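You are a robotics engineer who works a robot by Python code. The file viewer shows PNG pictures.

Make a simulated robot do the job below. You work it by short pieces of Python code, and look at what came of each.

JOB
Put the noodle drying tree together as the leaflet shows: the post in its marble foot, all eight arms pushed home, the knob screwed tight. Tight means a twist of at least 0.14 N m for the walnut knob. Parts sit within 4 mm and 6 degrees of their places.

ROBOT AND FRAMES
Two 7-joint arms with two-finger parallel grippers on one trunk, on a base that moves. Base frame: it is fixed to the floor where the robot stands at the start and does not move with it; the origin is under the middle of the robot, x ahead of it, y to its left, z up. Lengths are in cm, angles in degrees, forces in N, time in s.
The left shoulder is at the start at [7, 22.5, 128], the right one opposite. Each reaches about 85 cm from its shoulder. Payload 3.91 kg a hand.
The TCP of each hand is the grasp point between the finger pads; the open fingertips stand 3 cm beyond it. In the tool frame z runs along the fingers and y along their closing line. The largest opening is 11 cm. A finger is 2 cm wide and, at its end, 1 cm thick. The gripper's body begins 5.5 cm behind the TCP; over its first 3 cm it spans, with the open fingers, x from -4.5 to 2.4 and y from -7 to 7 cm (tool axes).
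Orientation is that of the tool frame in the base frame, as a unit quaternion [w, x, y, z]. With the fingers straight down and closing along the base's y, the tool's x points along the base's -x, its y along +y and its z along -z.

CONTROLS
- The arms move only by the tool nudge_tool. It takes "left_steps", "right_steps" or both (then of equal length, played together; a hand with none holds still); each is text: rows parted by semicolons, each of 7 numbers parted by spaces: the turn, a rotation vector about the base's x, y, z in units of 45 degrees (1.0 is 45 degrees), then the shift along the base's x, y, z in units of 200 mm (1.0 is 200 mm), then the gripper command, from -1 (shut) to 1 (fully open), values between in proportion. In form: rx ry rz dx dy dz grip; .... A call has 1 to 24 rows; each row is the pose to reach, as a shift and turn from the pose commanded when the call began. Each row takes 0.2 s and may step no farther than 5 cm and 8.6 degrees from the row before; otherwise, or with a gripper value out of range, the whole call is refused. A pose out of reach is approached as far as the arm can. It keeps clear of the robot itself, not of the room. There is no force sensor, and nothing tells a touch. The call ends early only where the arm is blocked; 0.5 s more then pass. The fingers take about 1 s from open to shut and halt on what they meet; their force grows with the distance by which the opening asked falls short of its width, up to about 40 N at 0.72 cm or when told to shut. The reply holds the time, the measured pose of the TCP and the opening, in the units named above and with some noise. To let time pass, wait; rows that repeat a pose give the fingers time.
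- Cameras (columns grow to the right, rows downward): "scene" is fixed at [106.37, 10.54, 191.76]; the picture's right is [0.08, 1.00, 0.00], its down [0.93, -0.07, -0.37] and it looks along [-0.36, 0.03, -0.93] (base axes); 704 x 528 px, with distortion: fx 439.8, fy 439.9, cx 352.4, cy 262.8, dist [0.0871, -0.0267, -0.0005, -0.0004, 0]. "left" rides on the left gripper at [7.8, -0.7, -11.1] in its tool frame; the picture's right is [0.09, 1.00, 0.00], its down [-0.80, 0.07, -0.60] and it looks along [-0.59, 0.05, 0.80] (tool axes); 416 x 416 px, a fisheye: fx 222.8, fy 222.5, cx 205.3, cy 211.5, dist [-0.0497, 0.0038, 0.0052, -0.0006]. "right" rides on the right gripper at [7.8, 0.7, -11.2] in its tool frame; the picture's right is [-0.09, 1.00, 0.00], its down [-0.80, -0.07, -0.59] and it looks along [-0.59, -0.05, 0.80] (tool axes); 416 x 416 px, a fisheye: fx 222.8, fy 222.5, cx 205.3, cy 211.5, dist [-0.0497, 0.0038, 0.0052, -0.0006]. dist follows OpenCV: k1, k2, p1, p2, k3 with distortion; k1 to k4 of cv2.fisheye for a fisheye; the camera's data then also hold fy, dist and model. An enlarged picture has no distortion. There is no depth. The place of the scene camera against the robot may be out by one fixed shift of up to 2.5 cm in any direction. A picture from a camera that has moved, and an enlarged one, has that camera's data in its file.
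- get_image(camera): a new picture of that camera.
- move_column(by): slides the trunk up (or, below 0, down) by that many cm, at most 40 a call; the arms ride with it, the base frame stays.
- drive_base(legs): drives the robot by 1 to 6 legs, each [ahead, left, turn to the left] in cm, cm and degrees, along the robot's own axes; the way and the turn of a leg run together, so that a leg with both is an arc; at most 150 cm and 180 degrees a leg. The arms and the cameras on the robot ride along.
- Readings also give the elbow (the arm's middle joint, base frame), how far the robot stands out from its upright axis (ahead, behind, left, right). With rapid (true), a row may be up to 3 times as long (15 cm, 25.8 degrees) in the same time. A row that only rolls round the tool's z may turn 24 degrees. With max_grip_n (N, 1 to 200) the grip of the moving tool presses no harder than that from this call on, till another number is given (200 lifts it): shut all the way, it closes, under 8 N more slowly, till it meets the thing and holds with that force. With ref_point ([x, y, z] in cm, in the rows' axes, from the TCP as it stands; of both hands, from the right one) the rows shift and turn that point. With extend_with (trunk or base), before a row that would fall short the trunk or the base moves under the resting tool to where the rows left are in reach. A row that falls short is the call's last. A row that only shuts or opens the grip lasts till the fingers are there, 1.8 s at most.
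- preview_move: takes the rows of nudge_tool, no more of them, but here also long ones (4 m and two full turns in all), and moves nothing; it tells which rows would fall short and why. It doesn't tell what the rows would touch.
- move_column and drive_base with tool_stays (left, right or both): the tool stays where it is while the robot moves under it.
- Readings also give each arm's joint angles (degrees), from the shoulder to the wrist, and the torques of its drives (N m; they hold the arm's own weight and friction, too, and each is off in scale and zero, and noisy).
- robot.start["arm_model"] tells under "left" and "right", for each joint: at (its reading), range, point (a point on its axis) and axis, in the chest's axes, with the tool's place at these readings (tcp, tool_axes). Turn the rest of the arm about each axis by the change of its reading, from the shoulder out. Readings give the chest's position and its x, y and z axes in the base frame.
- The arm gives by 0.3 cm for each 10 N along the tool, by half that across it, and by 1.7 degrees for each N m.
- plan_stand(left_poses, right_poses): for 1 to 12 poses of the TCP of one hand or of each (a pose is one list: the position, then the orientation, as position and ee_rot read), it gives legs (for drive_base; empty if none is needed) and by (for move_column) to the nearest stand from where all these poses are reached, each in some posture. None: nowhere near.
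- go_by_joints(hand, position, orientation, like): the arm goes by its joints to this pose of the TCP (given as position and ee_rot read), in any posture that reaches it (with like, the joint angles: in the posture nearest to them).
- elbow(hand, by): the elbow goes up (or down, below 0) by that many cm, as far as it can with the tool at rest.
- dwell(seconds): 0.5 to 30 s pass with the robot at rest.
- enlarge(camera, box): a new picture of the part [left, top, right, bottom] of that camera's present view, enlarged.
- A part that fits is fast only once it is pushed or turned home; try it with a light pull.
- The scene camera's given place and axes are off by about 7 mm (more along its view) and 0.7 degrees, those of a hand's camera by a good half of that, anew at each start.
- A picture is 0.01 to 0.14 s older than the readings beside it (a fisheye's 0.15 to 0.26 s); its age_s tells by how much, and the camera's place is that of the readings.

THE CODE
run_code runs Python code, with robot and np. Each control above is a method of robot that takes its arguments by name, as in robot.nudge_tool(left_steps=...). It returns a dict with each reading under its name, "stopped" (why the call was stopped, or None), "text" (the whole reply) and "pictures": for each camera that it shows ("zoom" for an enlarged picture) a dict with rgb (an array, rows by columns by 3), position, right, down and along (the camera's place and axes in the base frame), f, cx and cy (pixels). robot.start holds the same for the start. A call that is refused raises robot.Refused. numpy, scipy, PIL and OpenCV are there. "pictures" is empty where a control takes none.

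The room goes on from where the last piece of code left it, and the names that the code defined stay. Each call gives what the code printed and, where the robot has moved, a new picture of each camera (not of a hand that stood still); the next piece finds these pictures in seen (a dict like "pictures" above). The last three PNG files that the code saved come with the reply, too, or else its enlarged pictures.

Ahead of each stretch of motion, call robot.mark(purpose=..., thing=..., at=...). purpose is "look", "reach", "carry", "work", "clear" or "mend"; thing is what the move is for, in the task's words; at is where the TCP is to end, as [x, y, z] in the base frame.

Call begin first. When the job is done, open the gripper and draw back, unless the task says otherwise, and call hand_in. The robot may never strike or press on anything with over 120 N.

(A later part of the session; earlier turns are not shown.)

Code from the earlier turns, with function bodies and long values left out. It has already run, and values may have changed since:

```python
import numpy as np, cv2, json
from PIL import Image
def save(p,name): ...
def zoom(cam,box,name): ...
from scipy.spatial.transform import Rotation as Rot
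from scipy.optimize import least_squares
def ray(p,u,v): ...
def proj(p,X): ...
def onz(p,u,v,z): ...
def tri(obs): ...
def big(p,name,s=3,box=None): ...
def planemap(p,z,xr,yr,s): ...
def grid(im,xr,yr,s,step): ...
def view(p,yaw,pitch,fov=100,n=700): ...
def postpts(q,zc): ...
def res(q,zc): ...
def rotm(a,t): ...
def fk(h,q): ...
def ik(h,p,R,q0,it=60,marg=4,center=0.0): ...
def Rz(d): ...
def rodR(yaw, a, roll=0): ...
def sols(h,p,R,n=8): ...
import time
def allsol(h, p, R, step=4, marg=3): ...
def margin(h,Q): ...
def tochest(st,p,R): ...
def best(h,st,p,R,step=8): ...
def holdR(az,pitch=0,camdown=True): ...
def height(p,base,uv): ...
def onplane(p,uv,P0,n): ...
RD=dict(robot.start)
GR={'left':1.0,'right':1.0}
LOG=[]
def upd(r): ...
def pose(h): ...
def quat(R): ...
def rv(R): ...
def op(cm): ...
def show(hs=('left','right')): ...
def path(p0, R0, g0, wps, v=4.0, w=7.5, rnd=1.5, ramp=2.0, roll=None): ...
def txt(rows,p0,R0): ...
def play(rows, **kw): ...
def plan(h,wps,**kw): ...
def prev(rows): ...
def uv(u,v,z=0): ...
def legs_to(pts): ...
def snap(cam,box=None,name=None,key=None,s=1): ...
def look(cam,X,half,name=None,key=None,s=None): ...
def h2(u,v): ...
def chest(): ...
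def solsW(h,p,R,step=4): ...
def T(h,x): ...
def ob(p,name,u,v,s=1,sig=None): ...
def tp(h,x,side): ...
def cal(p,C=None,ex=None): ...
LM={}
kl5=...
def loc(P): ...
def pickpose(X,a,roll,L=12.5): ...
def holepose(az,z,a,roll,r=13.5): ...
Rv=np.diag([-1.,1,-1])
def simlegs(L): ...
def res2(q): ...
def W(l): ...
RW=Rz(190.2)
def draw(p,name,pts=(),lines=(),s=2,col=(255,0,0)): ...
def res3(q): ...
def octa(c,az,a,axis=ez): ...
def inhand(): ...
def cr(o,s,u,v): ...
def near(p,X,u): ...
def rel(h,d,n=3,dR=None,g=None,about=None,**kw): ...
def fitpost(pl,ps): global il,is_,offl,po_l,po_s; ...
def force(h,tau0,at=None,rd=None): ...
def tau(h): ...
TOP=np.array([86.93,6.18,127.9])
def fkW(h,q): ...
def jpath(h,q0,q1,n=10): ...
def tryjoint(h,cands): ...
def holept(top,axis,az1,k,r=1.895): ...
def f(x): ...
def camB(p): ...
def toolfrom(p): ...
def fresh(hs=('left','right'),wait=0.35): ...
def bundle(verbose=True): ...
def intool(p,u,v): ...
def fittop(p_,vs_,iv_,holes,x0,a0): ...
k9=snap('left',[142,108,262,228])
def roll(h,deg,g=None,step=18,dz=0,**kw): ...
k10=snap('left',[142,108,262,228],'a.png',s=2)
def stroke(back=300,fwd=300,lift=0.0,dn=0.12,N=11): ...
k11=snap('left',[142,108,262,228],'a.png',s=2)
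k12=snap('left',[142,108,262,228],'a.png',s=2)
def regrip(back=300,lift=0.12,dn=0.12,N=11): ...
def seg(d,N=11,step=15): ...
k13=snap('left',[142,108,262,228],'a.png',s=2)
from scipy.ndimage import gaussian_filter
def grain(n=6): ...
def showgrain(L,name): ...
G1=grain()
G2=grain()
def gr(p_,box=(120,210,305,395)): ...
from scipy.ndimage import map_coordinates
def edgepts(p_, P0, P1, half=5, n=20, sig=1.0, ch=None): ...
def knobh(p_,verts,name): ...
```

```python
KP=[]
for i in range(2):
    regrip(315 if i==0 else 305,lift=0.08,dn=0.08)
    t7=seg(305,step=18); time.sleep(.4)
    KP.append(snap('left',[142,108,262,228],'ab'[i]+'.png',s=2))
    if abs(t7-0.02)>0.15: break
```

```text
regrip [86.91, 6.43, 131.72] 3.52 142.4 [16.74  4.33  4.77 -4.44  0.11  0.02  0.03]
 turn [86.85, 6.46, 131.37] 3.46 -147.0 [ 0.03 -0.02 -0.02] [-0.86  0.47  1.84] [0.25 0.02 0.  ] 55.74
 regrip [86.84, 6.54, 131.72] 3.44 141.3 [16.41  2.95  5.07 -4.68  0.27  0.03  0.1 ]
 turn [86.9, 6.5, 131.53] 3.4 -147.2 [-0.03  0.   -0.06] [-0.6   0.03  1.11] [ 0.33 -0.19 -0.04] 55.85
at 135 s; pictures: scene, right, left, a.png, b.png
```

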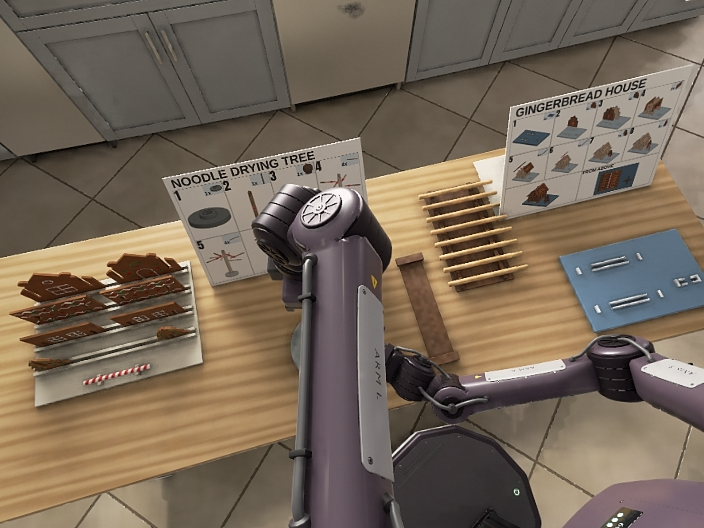

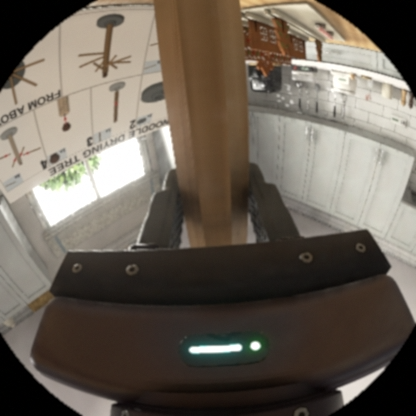

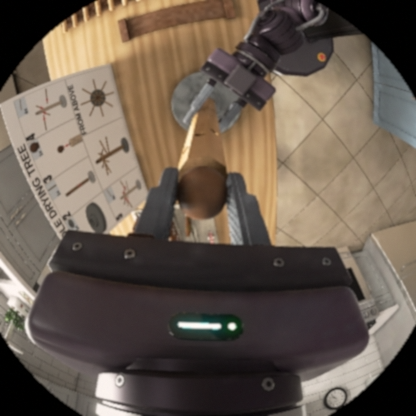

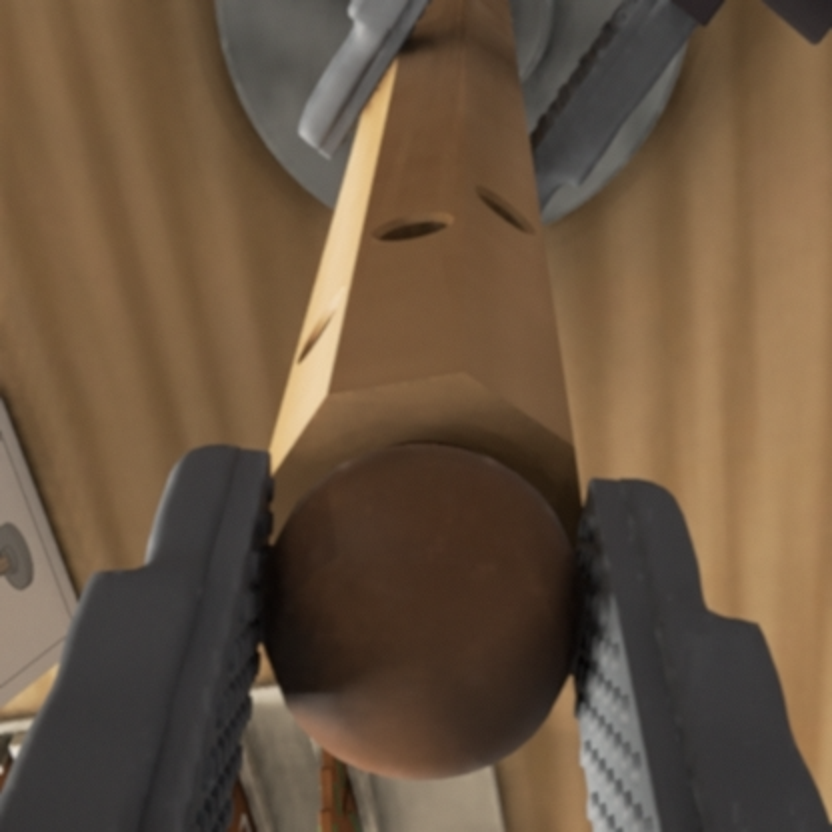

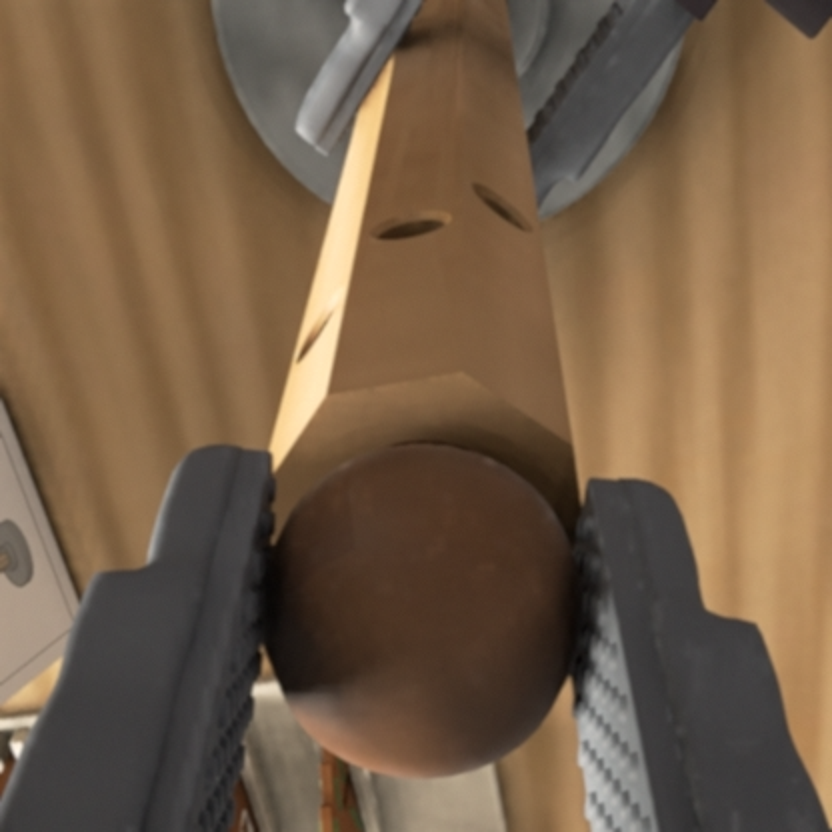

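```python
knobh(KP[0],[(326,393),(462,372),(571,445)],'k14');knobh(KP[1],[(326,393),(462,372),(571,445)],'k15')
G3=grain(12)
Image.fromarray(np.hstack([gr(k13),gr(KP[0]),gr(KP[1])])).save('a.png'); showgrain([G1,G2,G3],'b.png')
print([ (l['t'],l['left_joint torques'][6],l['left_joint angles'][6]) for l in LOG[-22:]])
```

```text
k14 [86.72  6.36 55.88] rms 0.5 knob centre over top 1.973 tcp 131.46
k15 [86.75  6.47 55.5 ] rms 0.53 knob centre over top 1.929 tcp 131.5
[(62.1, 0.04, 149.8), (67.4, 0.05, 119.1), (72.5, -0.06, 148.2), (73.2, 0.06, 149.1), (74.0, 0.05, 149.5), (74.6, 0.02, 149.7), (75.4, 0.05, 150.1), (76.1, 0.03, 150.2), (80.2, -0.02, -143.3), (85.9, 0.04, 142.3), (89.9, 0.03, -148.0), (95.7, 0.05, 143.1), (99.9, 0.09, -146.4), (105.8, 0.01, 142.8), (107.8, -0.06, 51.5), (109.9, -0.02, -49.1), (112.3, 0.02, -142.1), (113.3, -0.02, -153.8), (120.1, 0.03, 142.4), (124.4, -0.02, -147.0), (130.5, 0.1, 141.3), (134.8, -0.06, -147.2)]
at 135 s; pictures: a.png, b.png
```

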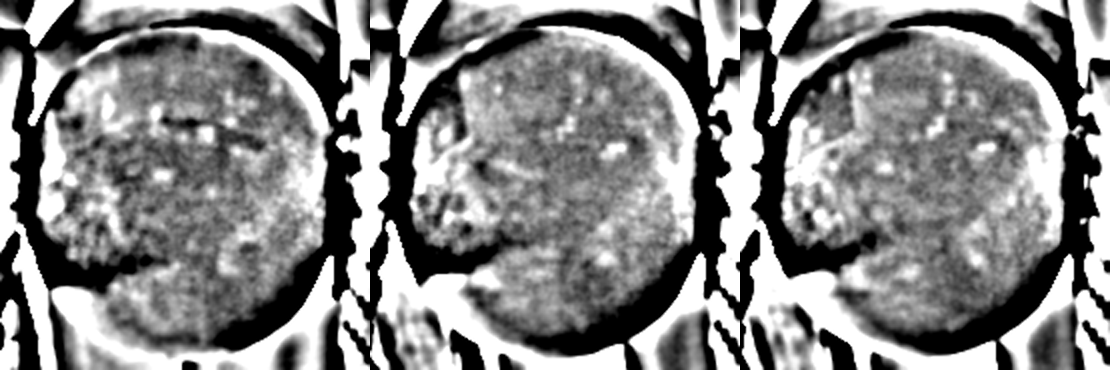

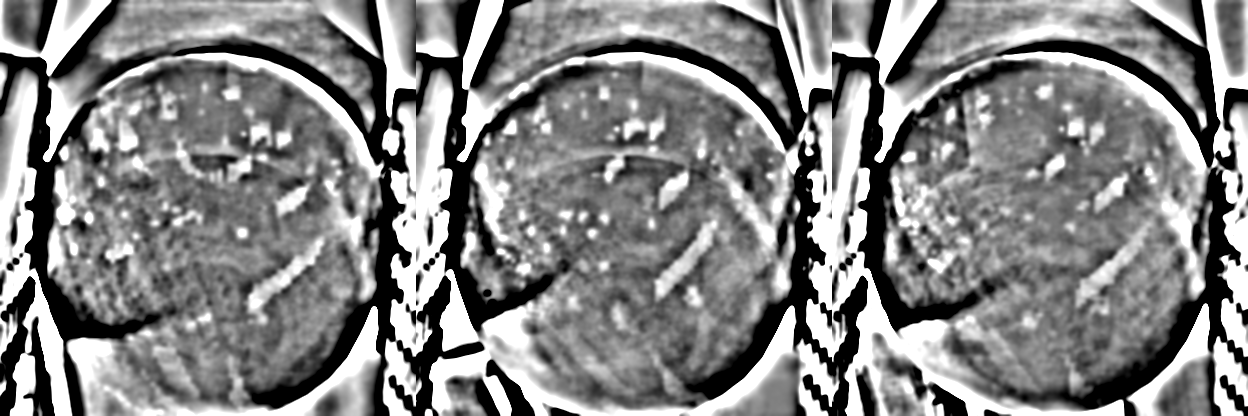

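```python
seg(16,step=8); time.sleep(.5); G4=grain(12); showgrain([G3,G4],'a.png')
```

```text
turn [86.86, 6.54, 131.57] 3.49 -158.6 [ 0.19 -0.04 -0.04] [-1.42  0.63  1.15] [ 0.06  0.04 -0.07] 55.45
at 136 s; pictures: scene, right, left, a.png
```

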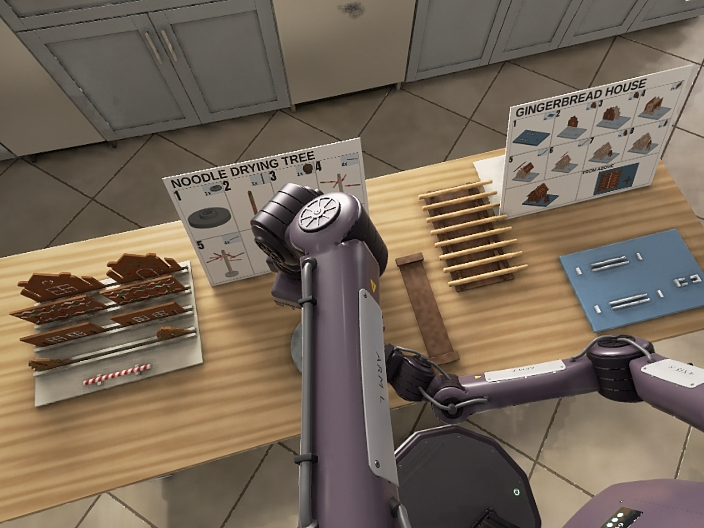

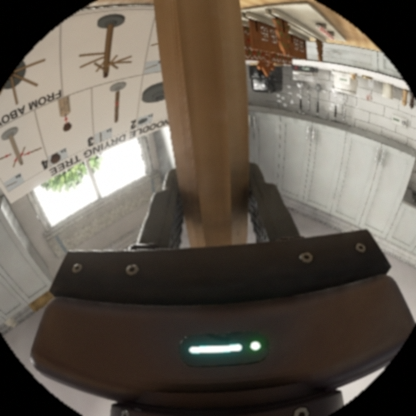

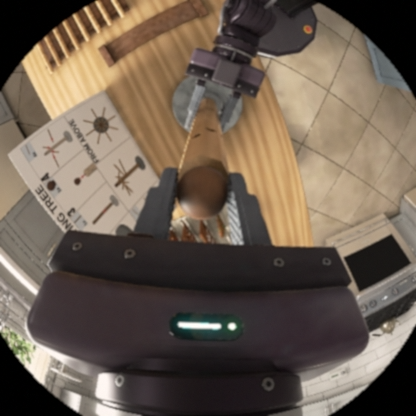

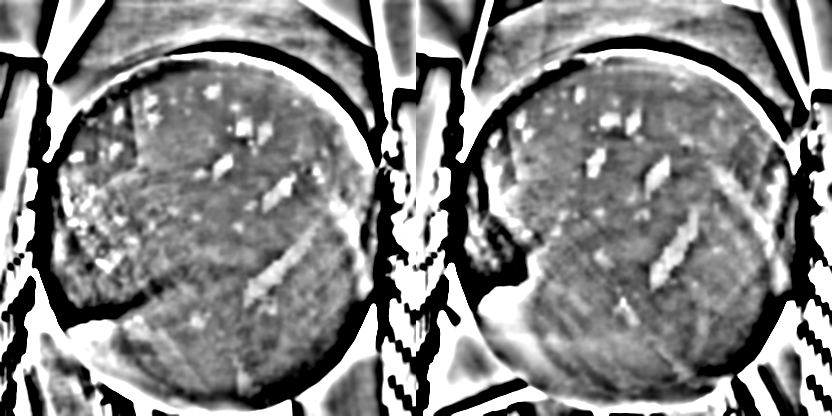

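```python
regrip(45,lift=0.0,dn=0.0,N=24)
upd(robot.dwell(seconds=0.5)); print(RD['left_opening'],tau('left')); G5=grain(8)
for i in range(3):
    t7=seg(12,N=24,step=6)
    if t7<-0.3: break
upd(robot.dwell(seconds=0.5)); print(RD['left_opening'],tau('left'))
G6=grain(8); showgrain([G5,G6],'a.png')
```

```text
regrip [86.83, 6.65, 131.61] 3.38 -124.3 [17.15  4.19  4.18 -5.44 -0.13  0.19  0.01]
3.38 [17.46  4.48  4.08 -5.6  -0.12  0.23  0.02]
 turn [86.85, 6.48, 131.45] 3.43 -134.7 [ 0.26  0.1  -0.27] [-1.39  1.53 -2.65] [ 0.48  0.07 -0.08] 55.52
 turn [87.0, 6.59, 131.58] 3.4 -143.9 [ 0.21  0.23 -0.22] [-0.95  1.65 -1.45] [ 0.24 -0.12  0.08] 55.56
 turn [86.79, 6.59, 131.52] 3.4 -152.7 [ 0.26  0.03 -0.29] [-1.59  0.95  1.67] [ 0.15  0.   -0.07] 55.2
3.4 [18.62  5.44  3.94 -6.6   0.25 -0.07 -0.23]
at 144 s; pictures: scene, left, a.png
```

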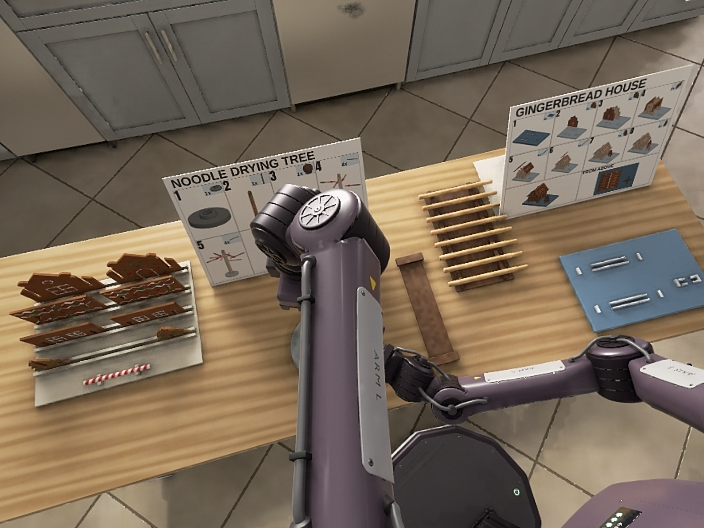

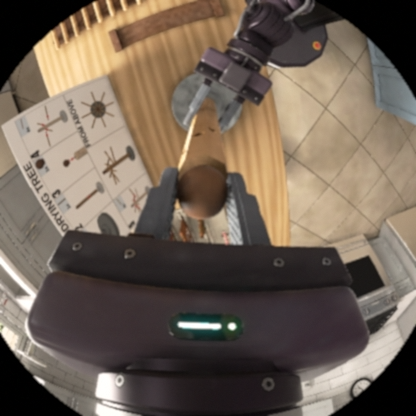

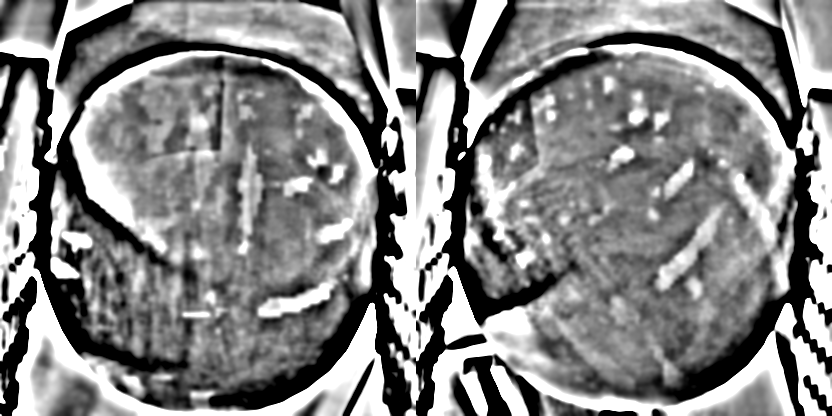

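```python
SK=np.array([LM['sock%d'%i] for i in range(8)]); F0=SK.mean(0); print(F0)
RB=np.array([LM['butt%d'%i] for i in range(8)]); print([loc(x).round(2).tolist() for x in RB]); print([loc(LM['tip%d'%i]).round(2).tolist() for i in (0,1,6,7)])
bl=loc(np.r_[RD['robot x, y, heading'][:2],0]); print(bl,(RD['robot x, y, heading'][2]-190.2)%360)
def bestd(h,st,p,R):
    A=allsol(h,*tochest(st,p,R),step=6,marg=2); A=A[(A[:,1]<85)&(A[:,0]<100)]
    if len(A)==0: return -1
    return int(margin(h,A).max())
for st in [(-50.5,-28.6,26,135),(-50.5,-28.6,26,128),(-50.5,-28.6,26,122),(-47.5,-26,29,135),(-47.5,-26,29,130),(-47.5,-23,30,132),(-47.5,-26,34,132)]:
    print(st)
    print('  pick',[[bestd('right',st,*pickpose(X,20,r)) for r in (0,10,20)] for X in (6.8,18,25,28.6,32.2)])
    print('  ins',[[bestd('right',st,*holepose(az,z,20,r)) for r in (-15,0,15)] for az,z in ((270,122),(290,110),(290,114),(290,118),(245,116),(245,112),(245,124),(235,120))])
    print('  hold',[bestd('left',st,[0,0,102],holdR(az,0)) for az in (100,110,120,155,190,200,210)])
```

```text
[87.05  6.42 90.39]
[[32.24, -32.84, 88.19], [28.68, -32.74, 88.3], [25.13, -32.65, 88.2], [21.38, -32.6, 88.34], [17.82, -32.58, 88.24], [14.2, -32.5, 88.27], [10.74, -32.42, 88.22], [6.97, -32.36, 88.26]]
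[[31.7, -53.16, 88.3], [28.28, -53.06, 88.46], [10.32, -52.79, 88.29], [6.63, -52.75, 88.28]]
[-50.3  -28.41   0.  ] 25.899999999999977
(-50.5, -28.6, 26, 135)
  pick [[15, 17, 24], [26, 30, 35], [-1, 35, 44], [-1, -1, 31], [-1, -1, -1]]
  ins [[-1, -1, -1], [21, 16, 2], [12, 7, -1], [4, -1, -1], [-1, -1, 12], [-1, 9, 21], [-1, -1, -1], [-1, -1, 4]]
  hold [19, 39, 54, 60, 45, 36, 27]
(-50.5, -28.6, 26, 128)
  pick [[8, 8, 14], [13, 15, 21], [25, 30, 33], [-1, 30, 39], [-1, -1, 25]]
  ins [[-1, -1, -1], [6, -1, -1], [-1, -1, -1], [-1, -1, -1], [-1, -1, -1], [-1, -1, 7], [-1, -1, -1], [-1, -1, -1]]
  hold [31, 47, 60, 49, 42, 39, 26]
(-50.5, -28.6, 26, 122)
  pick [[-1, -1, 5], [10, 7, 13], [20, 19, 22], [7, 28, 32], [-1, -1, 34]]
  ins [[-1, -1, -1], [-1, -1, -1], [-1, -1, -1], [-1, -1, -1], [-1, -1, -1], [-1, -1, -1], [-1, -1, -1], [-1, -1, -1]]
  hold [35, 51, 64, 42, 35, 36, 25]
(-47.5, -26, 29, 135)
  pick [[15, 17, 25], [17, 24, 32], [30, 35, 40], [14, 37, 45], [-1, -1, 36]]
  ins [[-1, -1, -1], [21, 10, 4], [14, 2, -1], [3, -1, -1], [-1, -1, 13], [-1, -1, 6], [-1, -1, -1], [-1, -1, -1]]
  hold [31, 46, 55, 55, 44, 34, 26]
(-47.5, -26, 29, 130)
  pick [[8, 10, 18], [13, 16, 22], [23, 25, 32], [26, 33, 36], [-1, 32, 42]]
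  ins [[-1, -1, -1], [11, -1, -1], [-1, -1, -1], [-1, -1, -1], [-1, -1, -1], [-1, -1, 10], [-1, -1, -1], [-1, -1, -1]]
  hold [36, 51, 59, 47, 42, 35, 25]
(-47.5, -23, 30, 132)
  pick [[11, 15, 23], [16, 19, 28], [26, 29, 35], [29, 37, 41], [-1, 31, 44]]
  ins [[-1, -1, -1], [15, 2, -1], [8, -1, -1], [-1, -1, -1], [-1, -1, -1], [-1, -1, 4], [-1, -1, -1], [-1, -1, -1]]
  hold [38, 50, 55, 49, 41, 32, 22]
(-47.5, -26, 34, 132)
  pick [[9, 13, 22], [16, 18, 26], [23, 27, 34], [29, 34, 38], [-1, 35, 44]]
  ins [[-1, -1, -1], [9, 4, -1], [4, -1, -1], [-1, -1, -1], [-1, -1, 5], [-1, -1, 9], [-1, -1, -1], [-1, -1, -1]]
  hold [30, 43, 50, 54, 42, 34, 25]
at 144 s; pictures: none, as the robot has not moved
```

```python
def lst(h,st,p,R,n=7,ok=5):
    A=allsol(h,*tochest(st,p,R),step=4,marg=ok); A=A[A[:,1]<88]; A=A[np.argsort(A[:,9])]
    for a in A[np.unique(np.linspace(0,len(A)-1,n).astype(int))] if len(A) else []: print('    ',np.round(a).astype(int).tolist())
for st in [(-50.3,-28.4,26,142.8),(-47.5,-26,29,135)]:
    print(st)
    for X,r in ((7,10),(21,10),(32,15)): print('  pick',X); lst('right',st,*pickpose(X,20,r))
    for az,z in ((270,122),(290,110),(290,118),(245,112),(245,124)): print('  ins',az,z); lst('right',st,*holepose(az,z,20,0))
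```

```text
(-50.3, -28.4, 26, 142.8)
  pick 7
     [12, 8, -13, 70, 65, -77, -115, 15, -26, -29]
     [8, 15, -18, 75, 45, -84, -91, 13, -30, -29]
     [6, 21, -14, 80, 1, -86, -51, 11, -33, -28]
     [20, -15, 20, 67, 74, -46, -149, 19, -16, -27]
     [24, 32, -31, 68, -71, -71, 25, 19, -38, -23]
     [49, 40, -78, 67, -73, -42, 51, 25, -41, -15]
     [80, 30, -136, 73, -56, -10, 77, 33, -37, -6]
  pick 21
     [37, 14, -13, 35, 11, -71, -71, 26, -29, -22]
     [37, 17, -17, 36, -4, -71, -55, 26, -31, -22]
     [39, 19, -21, 34, -17, -70, -42, 26, -32, -21]
     [44, 21, -28, 30, -29, -66, -28, 27, -33, -19]
     [50, 4, 10, 14, 45, -50, -111, 31, -25, -18]
     [57, 17, -54, 9, -46, -46, -5, 32, -30, -15]
     [72, 1, 141, 33, 19, 38, 141, 35, -24, -11]
  pick 32
  ins 270 122
     [94, 40, -84, 99, -78, 6, -93, 31, -40, 2]
     [101, 40, -93, 100, -72, 10, -91, 30, -40, 5]
     [109, 39, -103, 101, -65, 14, -88, 30, -40, 7]
     [117, 38, -114, 103, -57, 18, -85, 29, -40, 10]
     [120, 36, -119, 103, -54, 20, -83, 29, -39, 12]
     [127, 33, -128, 104, -45, 23, -79, 28, -38, 15]
     [134, 28, -138, 106, -35, 26, -74, 27, -36, 18]
  ins 290 110
     [74, 31, -75, 74, -78, -1, -135, 32, -37, -7]
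     [81, 33, -86, 76, -72, 6, -131, 33, -37, -4]
     [88, 33, -97, 78, -65, 12, -127, 33, -37, -1]
     [95, 32, -109, 80, -57, 18, -122, 33, -37, 2]
     [100, 30, -118, 81, -50, 22, -117, 33, -36, 4]
     [106, 27, -128, 83, -41, 26, -111, 33, -35, 6]
     [112, 23, -141, 85, -28, 30, -102, 33, -33, 9]
  ins 290 118
     [90, 33, -86, 79, -78, 12, -127, 33, -37, 0]
     [97, 33, -97, 81, -71, 18, -123, 32, -38, 3]
     [102, 33, -105, 82, -66, 22, -120, 32, -37, 5]
     [107, 32, -113, 84, -59, 26, -117, 32, -37, 7]
     [113, 30, -122, 85, -52, 30, -112, 32, -36, 9]
     [118, 28, -130, 87, -43, 33, -107, 31, -35, 12]
     [124, 23, -142, 89, -30, 37, -99, 31, -33, 14]
  ins 245 112
     [8, -4, -23, 115, 17, -105, 149, 13, -20, -29]
     [10, -2, -26, 115, 26, -106, 144, 13, -21, -29]
     [13, 2, -31, 114, 39, -107, 137, 15, -23, -29]
     [74, 35, -78, 109, -78, -22, -62, 31, -38, -7]
     [90, 36, -98, 111, -66, -14, -57, 32, -39, 0]
     [108, 30, -119, 113, -51, -6, -49, 32, -36, 7]
     [124, 18, -139, 114, -32, 1, -39, 31, -31, 15]
  ins 245 124
     [106, 35, -93, 113, -75, 2, -50, 31, -38, 7]
     [115, 35, -103, 114, -68, 6, -47, 30, -38, 11]
     [116, 34, -104, 114, -67, 6, -47, 30, -38, 11]
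     [127, 31, -117, 116, -56, 11, -43, 28, -37, 15]
     [134, 28, -125, 116, -47, 14, -40, 27, -35, 18]
     [136, 27, -127, 117, -46, 15, -39, 27, -35, 19]
     [145, 19, -139, 118, -32, 18, -33, 24, -31, 23]
(-47.5, -26, 29, 135)
  pick 7
     [4, 9, 19, 93, -77, -104, -3, 10, -28, -29]
     [-3, 15, 11, 99, -47, -99, -23, 7, -31, -29]
     [-6, 20, 3, 102, -18, -97, -43, 6, -33, -28]
     [-5, 26, -9, 101, 23, -98, -71, 6, -36, -27]
     [-1, 30, -20, 98, 52, -100, -91, 8, -37, -26]
     [69, 56, -100, 93, -79, -30, 71, 24, -46, -7]
     [95, 45, -140, 96, -62, -14, 82, 29, -43, 1]
  pick 21
     [20, 21, -6, 70, 18, -90, -79, 18, -33, -26]
     [20, 24, -1, 69, -20, -89, -47, 18, -35, -25]
     [35, 5, 9, 52, 77, -66, -146, 25, -25, -23]
     [43, -5, 34, 52, 77, -42, -161, 28, -21, -21]
     [50, 41, -53, 52, -78, -50, 29, 26, -41, -14]
     [78, -14, 112, 65, 45, 14, 156, 35, -17, -7]
     [91, -7, 140, 69, 20, 24, 133, 37, -21, -1]
  pick 32
     [46, 20, -9, 31, 10, -70, -75, 28, -33, -18]
     [46, 22, -13, 31, -1, -71, -63, 28, -34, -18]
     [47, 24, -16, 31, -11, -70, -54, 28, -34, -17]
     [51, 26, -23, 26, -24, -67, -39, 29, -35, -16]
     [55, 27, -30, 21, -32, -62, -30, 30, -35, -14]
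     [62, 25, -41, 11, -39, -54, -22, 32, -34, -12]
     [77, 10, 141, 28, 21, 41, 137, 35, -29, -8]
  ins 270 122
     [118, 48, -98, 111, -74, 21, -83, 26, -44, 10]
     [121, 48, -102, 111, -72, 22, -82, 25, -44, 11]
     [131, 46, -115, 112, -63, 26, -79, 24, -43, 14]
     [132, 45, -116, 112, -62, 26, -79, 24, -43, 14]
     [142, 42, -128, 114, -52, 30, -75, 22, -42, 18]
     [142, 41, -129, 114, -51, 30, -75, 22, -41, 18]
     [149, 37, -139, 115, -41, 33, -71, 21, -40, 21]
  ins 290 110
     [89, 45, -85, 94, -78, 10, -121, 29, -42, 0]
     [95, 45, -93, 95, -73, 14, -119, 29, -43, 2]
     [103, 45, -104, 96, -66, 18, -116, 29, -42, 5]
     [110, 43, -115, 97, -58, 22, -112, 29, -42, 7]
     [113, 42, -119, 98, -55, 23, -111, 29, -41, 8]
     [120, 39, -129, 99, -48, 27, -107, 28, -40, 11]
     [127, 35, -140, 100, -37, 30, -101, 28, -39, 14]
  ins 290 118
     [106, 44, -94, 94, -78, 22, -117, 29, -42, 6]
     [111, 44, -101, 95, -74, 25, -115, 28, -42, 8]
     [120, 42, -114, 97, -65, 30, -111, 27, -41, 11]
     [120, 42, -114, 97, -64, 30, -111, 27, -41, 11]
     [127, 40, -125, 98, -56, 34, -107, 26, -41, 14]
     [133, 37, -133, 100, -48, 37, -103, 26, -39, 16]
     [137, 34, -140, 101, -40, 39, -99, 25, -38, 18]
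  ins 245 112
     [99, 43, -91, 124, -76, -6, -45, 29, -42, 4]
     [111, 42, -105, 125, -67, -2, -43, 29, -41, 8]
     [112, 42, -105, 125, -67, -2, -43, 29, -41, 8]
     [125, 38, -120, 126, -55, 2, -39, 27, -40, 13]
     [126, 37, -122, 126, -54, 2, -39, 27, -40, 14]
     [137, 31, -134, 127, -42, 6, -35, 26, -37, 18]
     [138, 30, -135, 127, -41, 6, -35, 26, -36, 19]
  ins 245 124
     [129, 42, -100, 122, -73, 18, -41, 25, -41, 15]
     [137, 40, -110, 123, -65, 21, -39, 23, -41, 17]
     [140, 39, -114, 123, -62, 22, -38, 23, -40, 18]
     [150, 35, -125, 124, -51, 25, -35, 20, -39, 22]
     [152, 34, -128, 125, -49, 26, -34, 20, -38, 22]
     [159, 29, -136, 125, -39, 28, -31, 17, -36, 25]
at 144 s; pictures: none, as the robot has not moved
```

```python
def azof(v): return (np.degrees(np.arctan2(v[1],v[0]))-190.2)%360
def Rvert(xaz): return Rz(190.2+xaz+180)@Rv
p,R=pose('left'); x0=azof(R[:,0]); print(x0)
wl=[(p,R,op(5.5)),(p+[0,0,4],Rvert(x0+15),op(6.5))]
pts_=[[-4,3,136.5],[-11,7,135.5],[-18,10,131],[-22,10,122]]
tot=(205-x0)%360; print(tot)
for i,l in enumerate(pts_): wl.append((W(l),Rvert(x0+15+(tot-15)*(i+1)/4),op(6.5)))
rowsL=plan('left',wl,v=3,w=8.2); rowsL=[(p,R,op(5.5))]+[(a_,b_,max(g_,op(5.5))) for a_,b_,g_ in rowsL]; print(len(rowsL))
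prev({'left':rowsL})
# continuation: to the hold
def chain(h,wps,**kw): return path(*pose(h),GR[h],wps,**kw)
w2=[(W([-14,2,108]),RW@holdR(175,45),op(6.5)),(W([-8,0,102.5]),RW@holdR(180,0),op(6.5)),(W([-1,0,102.3]),RW@holdR(180,0),op(6.5))]
prev({'left':chain('left',wl+w2,v=3,w=8.2)})
```

```text
248.51389003970303
316.486109960297
42
left hand would fall short: row 15, 16, 17, 18, 19, 20, 21, 22, 23, 24 (row 15: joint 3, 7 at its end (1 is at the shoulder); short by 0.9 cm and 149.0 degrees; another posture of the arm reaches the last pose; with extend_with the robot looks for a place from which the rows are in reach)
left hand would fall short: row 11, 12, 13, 14, 15, 16, 17, 18, 19, 20, 21, 22, 23, 24 (row 11: joint 3, 7 at its end (1 is at the shoulder); short by 0.9 cm and 155.0 degrees; another posture of the arm reaches the last pose; with extend_with the robot looks for a place from which the rows are in reach)
at 144 s; pictures: scene
```

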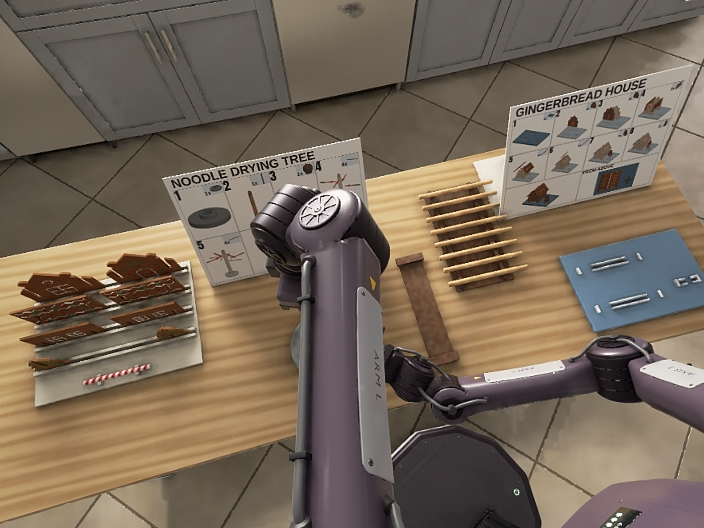

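```python
def txt(rows,p0,R0):
    out=[];last=np.zeros(3)
    for p,R,g in rows:
        r=rv(R@R0.T); n=np.linalg.norm(r)
        if n>1e-6:
            c=[r,r-360*r/n,r+360*r/n]; r=min(c,key=lambda x:np.linalg.norm(x-last))
        last=r; out.append(' '.join('%.5f'%x for x in np.r_[r/45,(p-p0)/20,g]))
    return '; '.join(out)
prev({'left':rowsL}); prev({'left':chain('left',wl+w2,v=3,w=8.2)})
```

```text
every row is in reach
every row is in reach
at 144 s; pictures: scene
```

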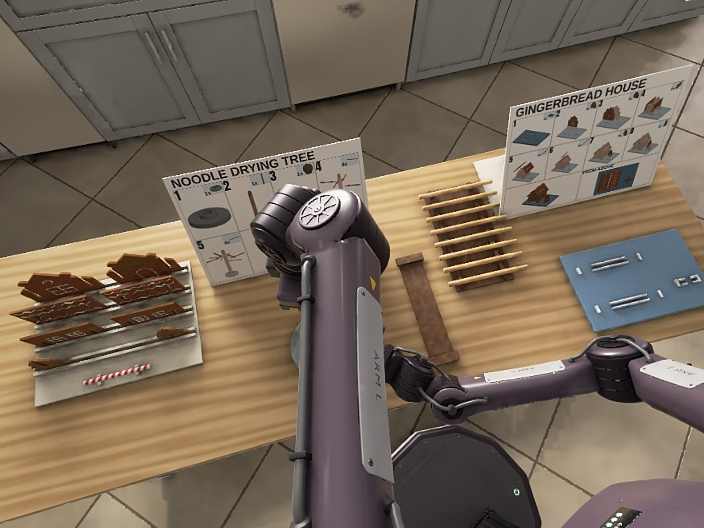

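```python
def RodW(yaw,a=20,roll=0): return RW@rodR(yaw,a,roll)
pr,Rr=pose('right')
wr=[(pr-9*Rr[:,2],Rr,op(6.5)),(W([-9,-24,112]),(Rot.from_rotvec(0.4*Rot.from_matrix(RodW(-91,20,10)@Rr.T).as_rotvec())).as_matrix()@Rr,op(5)),(W([0,-42,111]),RodW(-91,20,10),op(2.6))]
rowsR=[(pr,Rr,op(6.5))]+path(pr,Rr,op(6.5),wr,v=3,w=6.5); print(len(rowsR)); prev({'right':rowsR})
rowsR=[(pr,Rr,-1)]*(len(rowsL)-len(rowsR))+rowsR
r=prev({'left':rowsL,'right':rowsR})
if 'every row' in r['text']:
    robot.mark(purpose='clear',thing='walnut knob and post',at=W([-22,10,122]).tolist())
    play({'left':rowsL,'right':rowsR},max_grip_n=200); show(); time.sleep(.4)
    sk=look('left',TOP+[0,0,1],22,'a.png'); st_=look('scene',TOP,40,'b.png')
```

```text
23
every row is in reach
every row is in reach
left [110.57   0.43 122.12] x [ 0.82  0.57 -0.  ] z [-0.01  0.   -1.  ] open 6.47 q [130.5, 48.5, -127.9, 120.0, -71.8, 18.9, 154.1] elbow [138.61, -6.38, 155.73]
right [ 79.53  47.75 110.73] x [-0.1   0.93  0.34] z [-0.21  0.32 -0.93] open 2.59 q [108.4, 54.4, -128.5, 116.0, -84.1, -10.9, 88.6] elbow [84.03, 65.39, 147.71]
t 154.8 base [131.52, 43.29, -143.9] chest [131.08, 42.97, 143.21]
at 155 s; pictures: scene, right, left, a.png, b.png
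```

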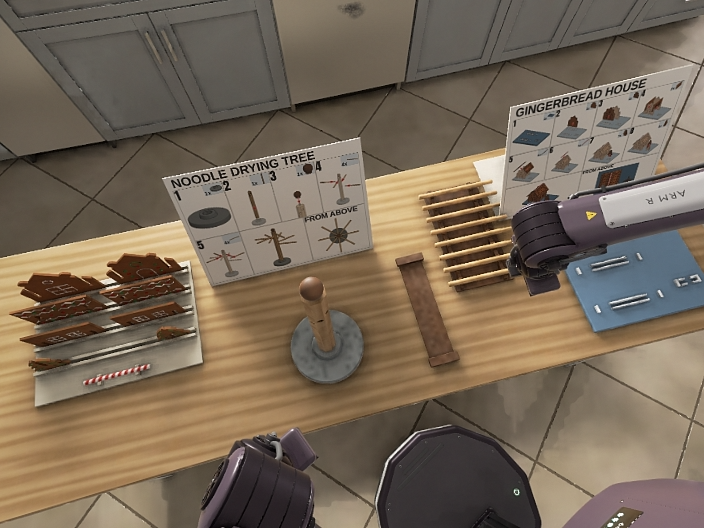

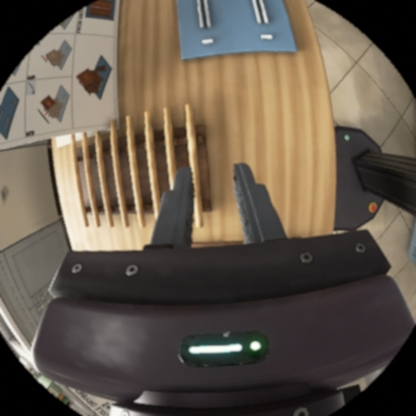

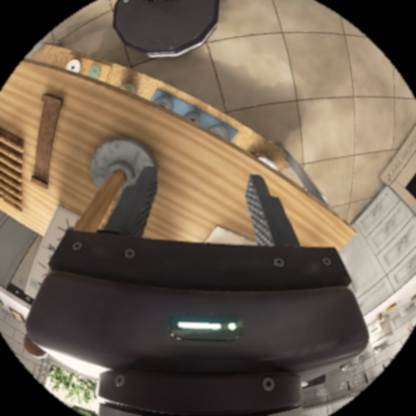

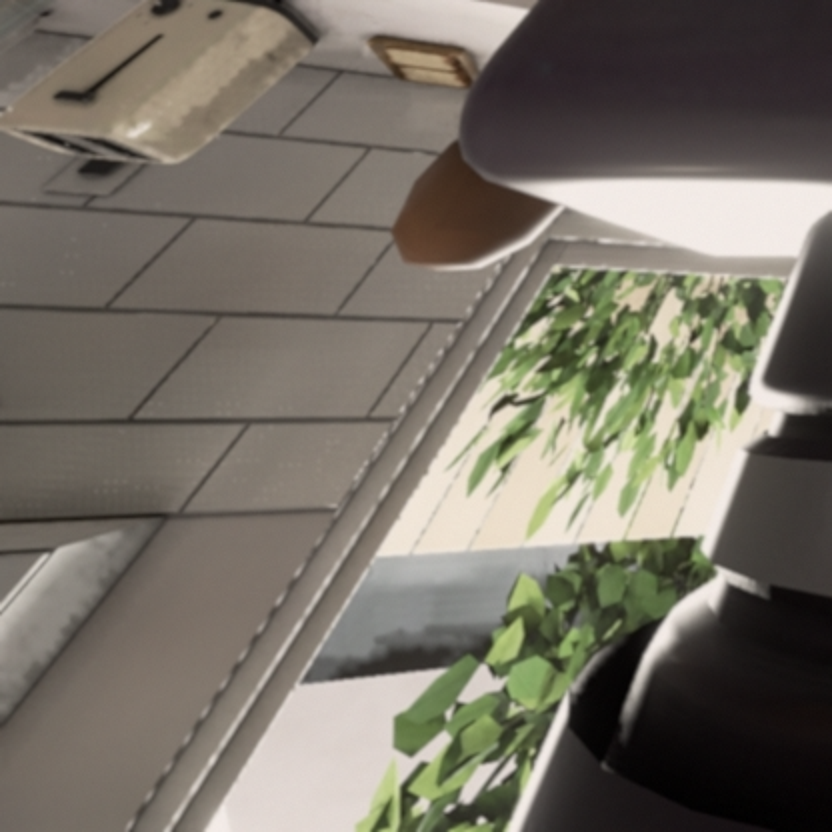

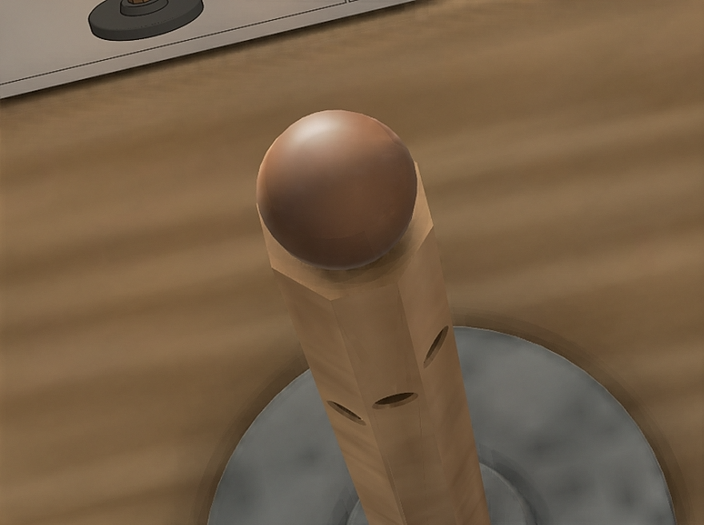

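```python
robot.mark(purpose='reach',thing='post and first arm',at=W([-1,0,102.3]).tolist())
b=W([-47.6,-25,0]); L=legs_to([(b[0],b[1],220.2)]); print(L)
upd(robot.drive_base(legs=L)); time.sleep(.4); show(); print(loc(np.r_[RD['robot x, y, heading'][:2],0]))
sk=look('left',TOP+[0,0,1],22,'a.png')
```

```text
[[3.9802856314934707, 1.750095038738754, 4.100000000000023]]
left [111.33  -5.26 121.86] x [0.78 0.62 0.01] z [ 0.    0.01 -1.  ] open 6.47 q [130.3, 48.2, -127.9, 119.6, -71.9, 19.2, 153.9] elbow [139.73, -9.65, 155.34]
right [ 77.07  39.6  110.6 ] x [-0.16  0.93  0.34] z [-0.23  0.3  -0.93] open 2.59 q [108.3, 54.2, -128.5, 115.9, -84.0, -10.9, 88.8] elbow [80.43, 57.93, 148.09]
t 156.3 base [129.11, 39.46, -139.5] chest [128.72, 38.59, 142.97]
[-47.25 -25.07   0.  ]
at 156 s; pictures: scene, right, left, a.png
```

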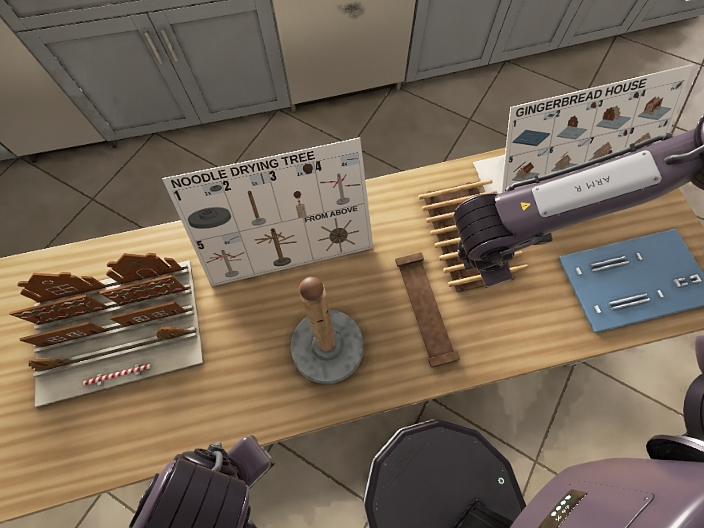

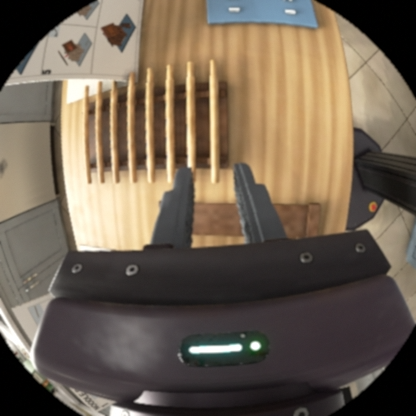

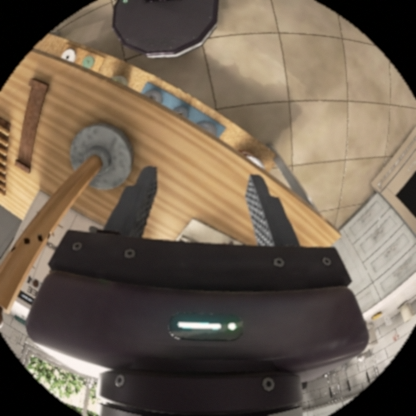

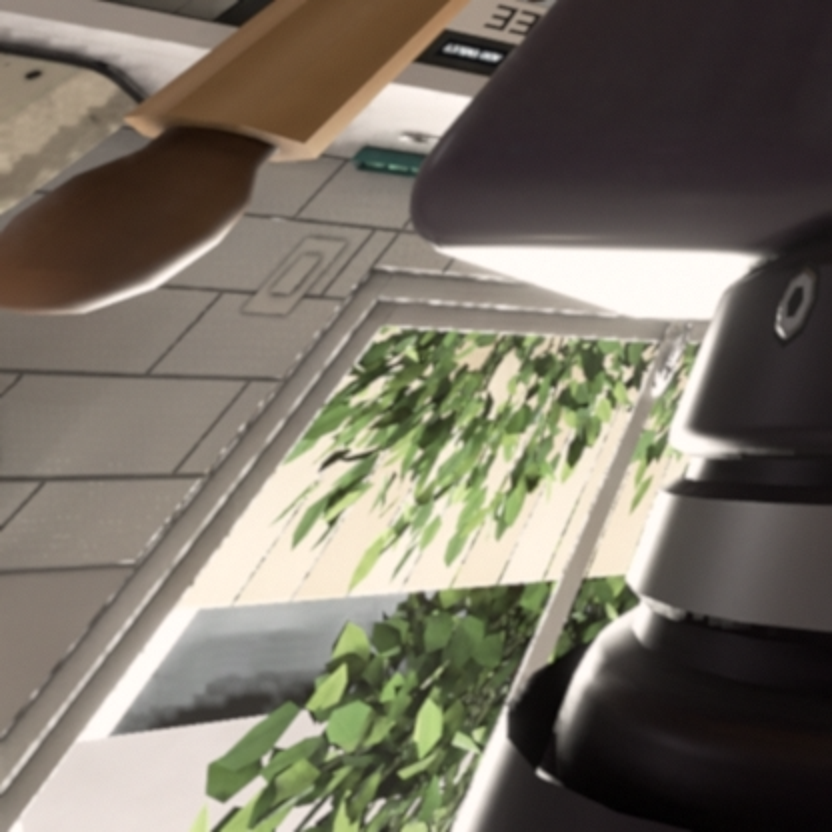

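```python
ra=snap('right',[75,50,235,210]); draw(ra,'a.png',[LM['butt%d'%i] for i in range(8)]+[LM['tip%d'%i] for i in (0,1,6,7)])
print([np.round(proj(cal(ra),LM[n])*2+.5).tolist() for n in ['butt%d'%i for i in range(8)]+['tip%d'%i for i in (0,1,6,7)]])
RODD=np.mean([LM['tip%d'%i]-LM['butt%d'%i] for i in (0,1,6,7)],0); print(RODD,np.linalg.norm(RODD),azof(RODD))
RU=RODD*[1,1,0]/np.linalg.norm(RODD[:2]); RYAW=azof(RU)-360
GZ=2.0; GL=12.5
def pickW(i,roll=10):
    B=LM['butt%d'%i].copy(); B[2]=88.28; G=B+RU*(20.3-GL); R=RodW(RYAW,20,roll); return G-GZ*R[:,2],R
def insW(P,az,r_tip,roll=0):
    # P: point on the post's axis at the hole's height; r_tip: distance of the tenon's tip from the axis
    R=RodW(az+180,20,roll); n=RW@np.array([np.cos(np.radians(az)),np.sin(np.radians(az)),0]); return P+n*(r_tip+GL)-GZ*R[:,2],R
def carry(i,P,az,roll=10,gap=0.8):
    p,R=pickW(i,roll); l=loc(p); z=P[2]; y1=az-180
    pe,Re=insW(P,az,21.5); pf,_=insW(P,az,1.895+gap); le=loc(pe)
    w=[(p+[0,0,1.6],R,-1),(p+[0,0,5]-RU*3.5,R,-1),(W([min(l[0],max(8,l[0]-14)),-36,max(103,z-10)]),RodW(RYAW+25,20,roll*.7),-1),
       (W([(le[0]+min(l[0],8))/2-2,-35.5,z+1]),RodW((RYAW+y1)/2+10,20,0),-1),(pe,Re,-1),(pf,Re,-1)]
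    return w
def shift(w,dz): return [(a+[0,0,dz],b,c) for a,b,c in w]
for i,az,z in ((7,270,121.9),(3,245,116),(0,235,120)):
    p,R=pickW(i,10 if i>2 else 15); w=[(p-7*R[:,2],R,op(2.4)),(p,R,op(2.4))]+carry(i,F0*[1,1,0]+[0,0,z],az,10 if i>2 else 15)
    for dz in (8,10):
        print(i,dz,end=' '); prev({'right':plan('right',[(pose('right')[0]+[0,0,.1],None,None)]+shift(w,dz))})
```

```text
[[253.0, 723.0], [311.0, 725.0], [374.0, 726.0], [440.0, 727.0], [507.0, 727.0], [577.0, 729.0], [646.0, 730.0], [724.0, 732.0], [171.0, 270.0], [235.0, 262.0], [632.0, 217.0], [724.0, 206.0]]
[-3.19 20.1   0.09] 20.35416819300025 268.8063703732634
7 8 right hand would fall short: row 10, 11, 12, 13, 14, 15, 16, 17, 18, 19, 20, 21, 22 (row 10: joint 3, 5 at its end (1 is at the shoulder); short by 1.3 cm and 7.0 degrees; another posture of the arm reaches the last pose; with extend_with the robot looks for a place from which the rows are in reach)
7 10 right hand would fall short: row 9, 10, 11, 12, 13, 14, 15, 16, 17, 18, 19, 20, 21, 22 (row 9: joint 3, 5 at its end (1 is at the shoulder); short by 2.3 cm and 14.0 degrees; another posture of the arm reaches the last pose; with extend_with the robot looks for a place from which the rows are in reach)
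3 8 right hand would fall short: row 13, 14, 15, 16, 17, 18, 19, 20, 21, 22, 23, 24 (row 13: joint 3, 5 at its end (1 is at the shoulder); short by 2.6 cm and 9.0 degrees; another posture of the arm reaches the last pose; with extend_with the robot looks for a place from which the rows are in reach)
3 10 right hand would fall short: row 12, 13, 14, 15, 16, 17, 18, 19, 20, 21, 22, 23, 24 (row 12: joint 3, 5 at its end (1 is at the shoulder); short by 0.4 cm and 1.0 degrees; another posture of the arm reaches the last pose; with extend_with the robot looks for a place from which the rows are in reach)
0 8 right hand would fall short: row 13, 14, 15, 16, 17, 18, 19, 20, 21, 22, 23, 24 (row 13: joint 3, 5 at its end (1 is at the shoulder); short by 0.8 cm and 2.0 degrees; another posture of the arm reaches the last pose; with extend_with the robot looks for a place from which the rows are in reach)
0 10 right hand would fall short: row 13, 14, 15, 16, 17, 18, 19, 20, 21, 22, 23, 24 (row 13: joint 3, 5 at its end (1 is at the shoulder); short by 2.4 cm and 5.0 degrees; another posture of the arm reaches the last pose; with extend_with the robot looks for a place from which the rows are in reach)
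at 156 s; pictures: scene, a.png
```

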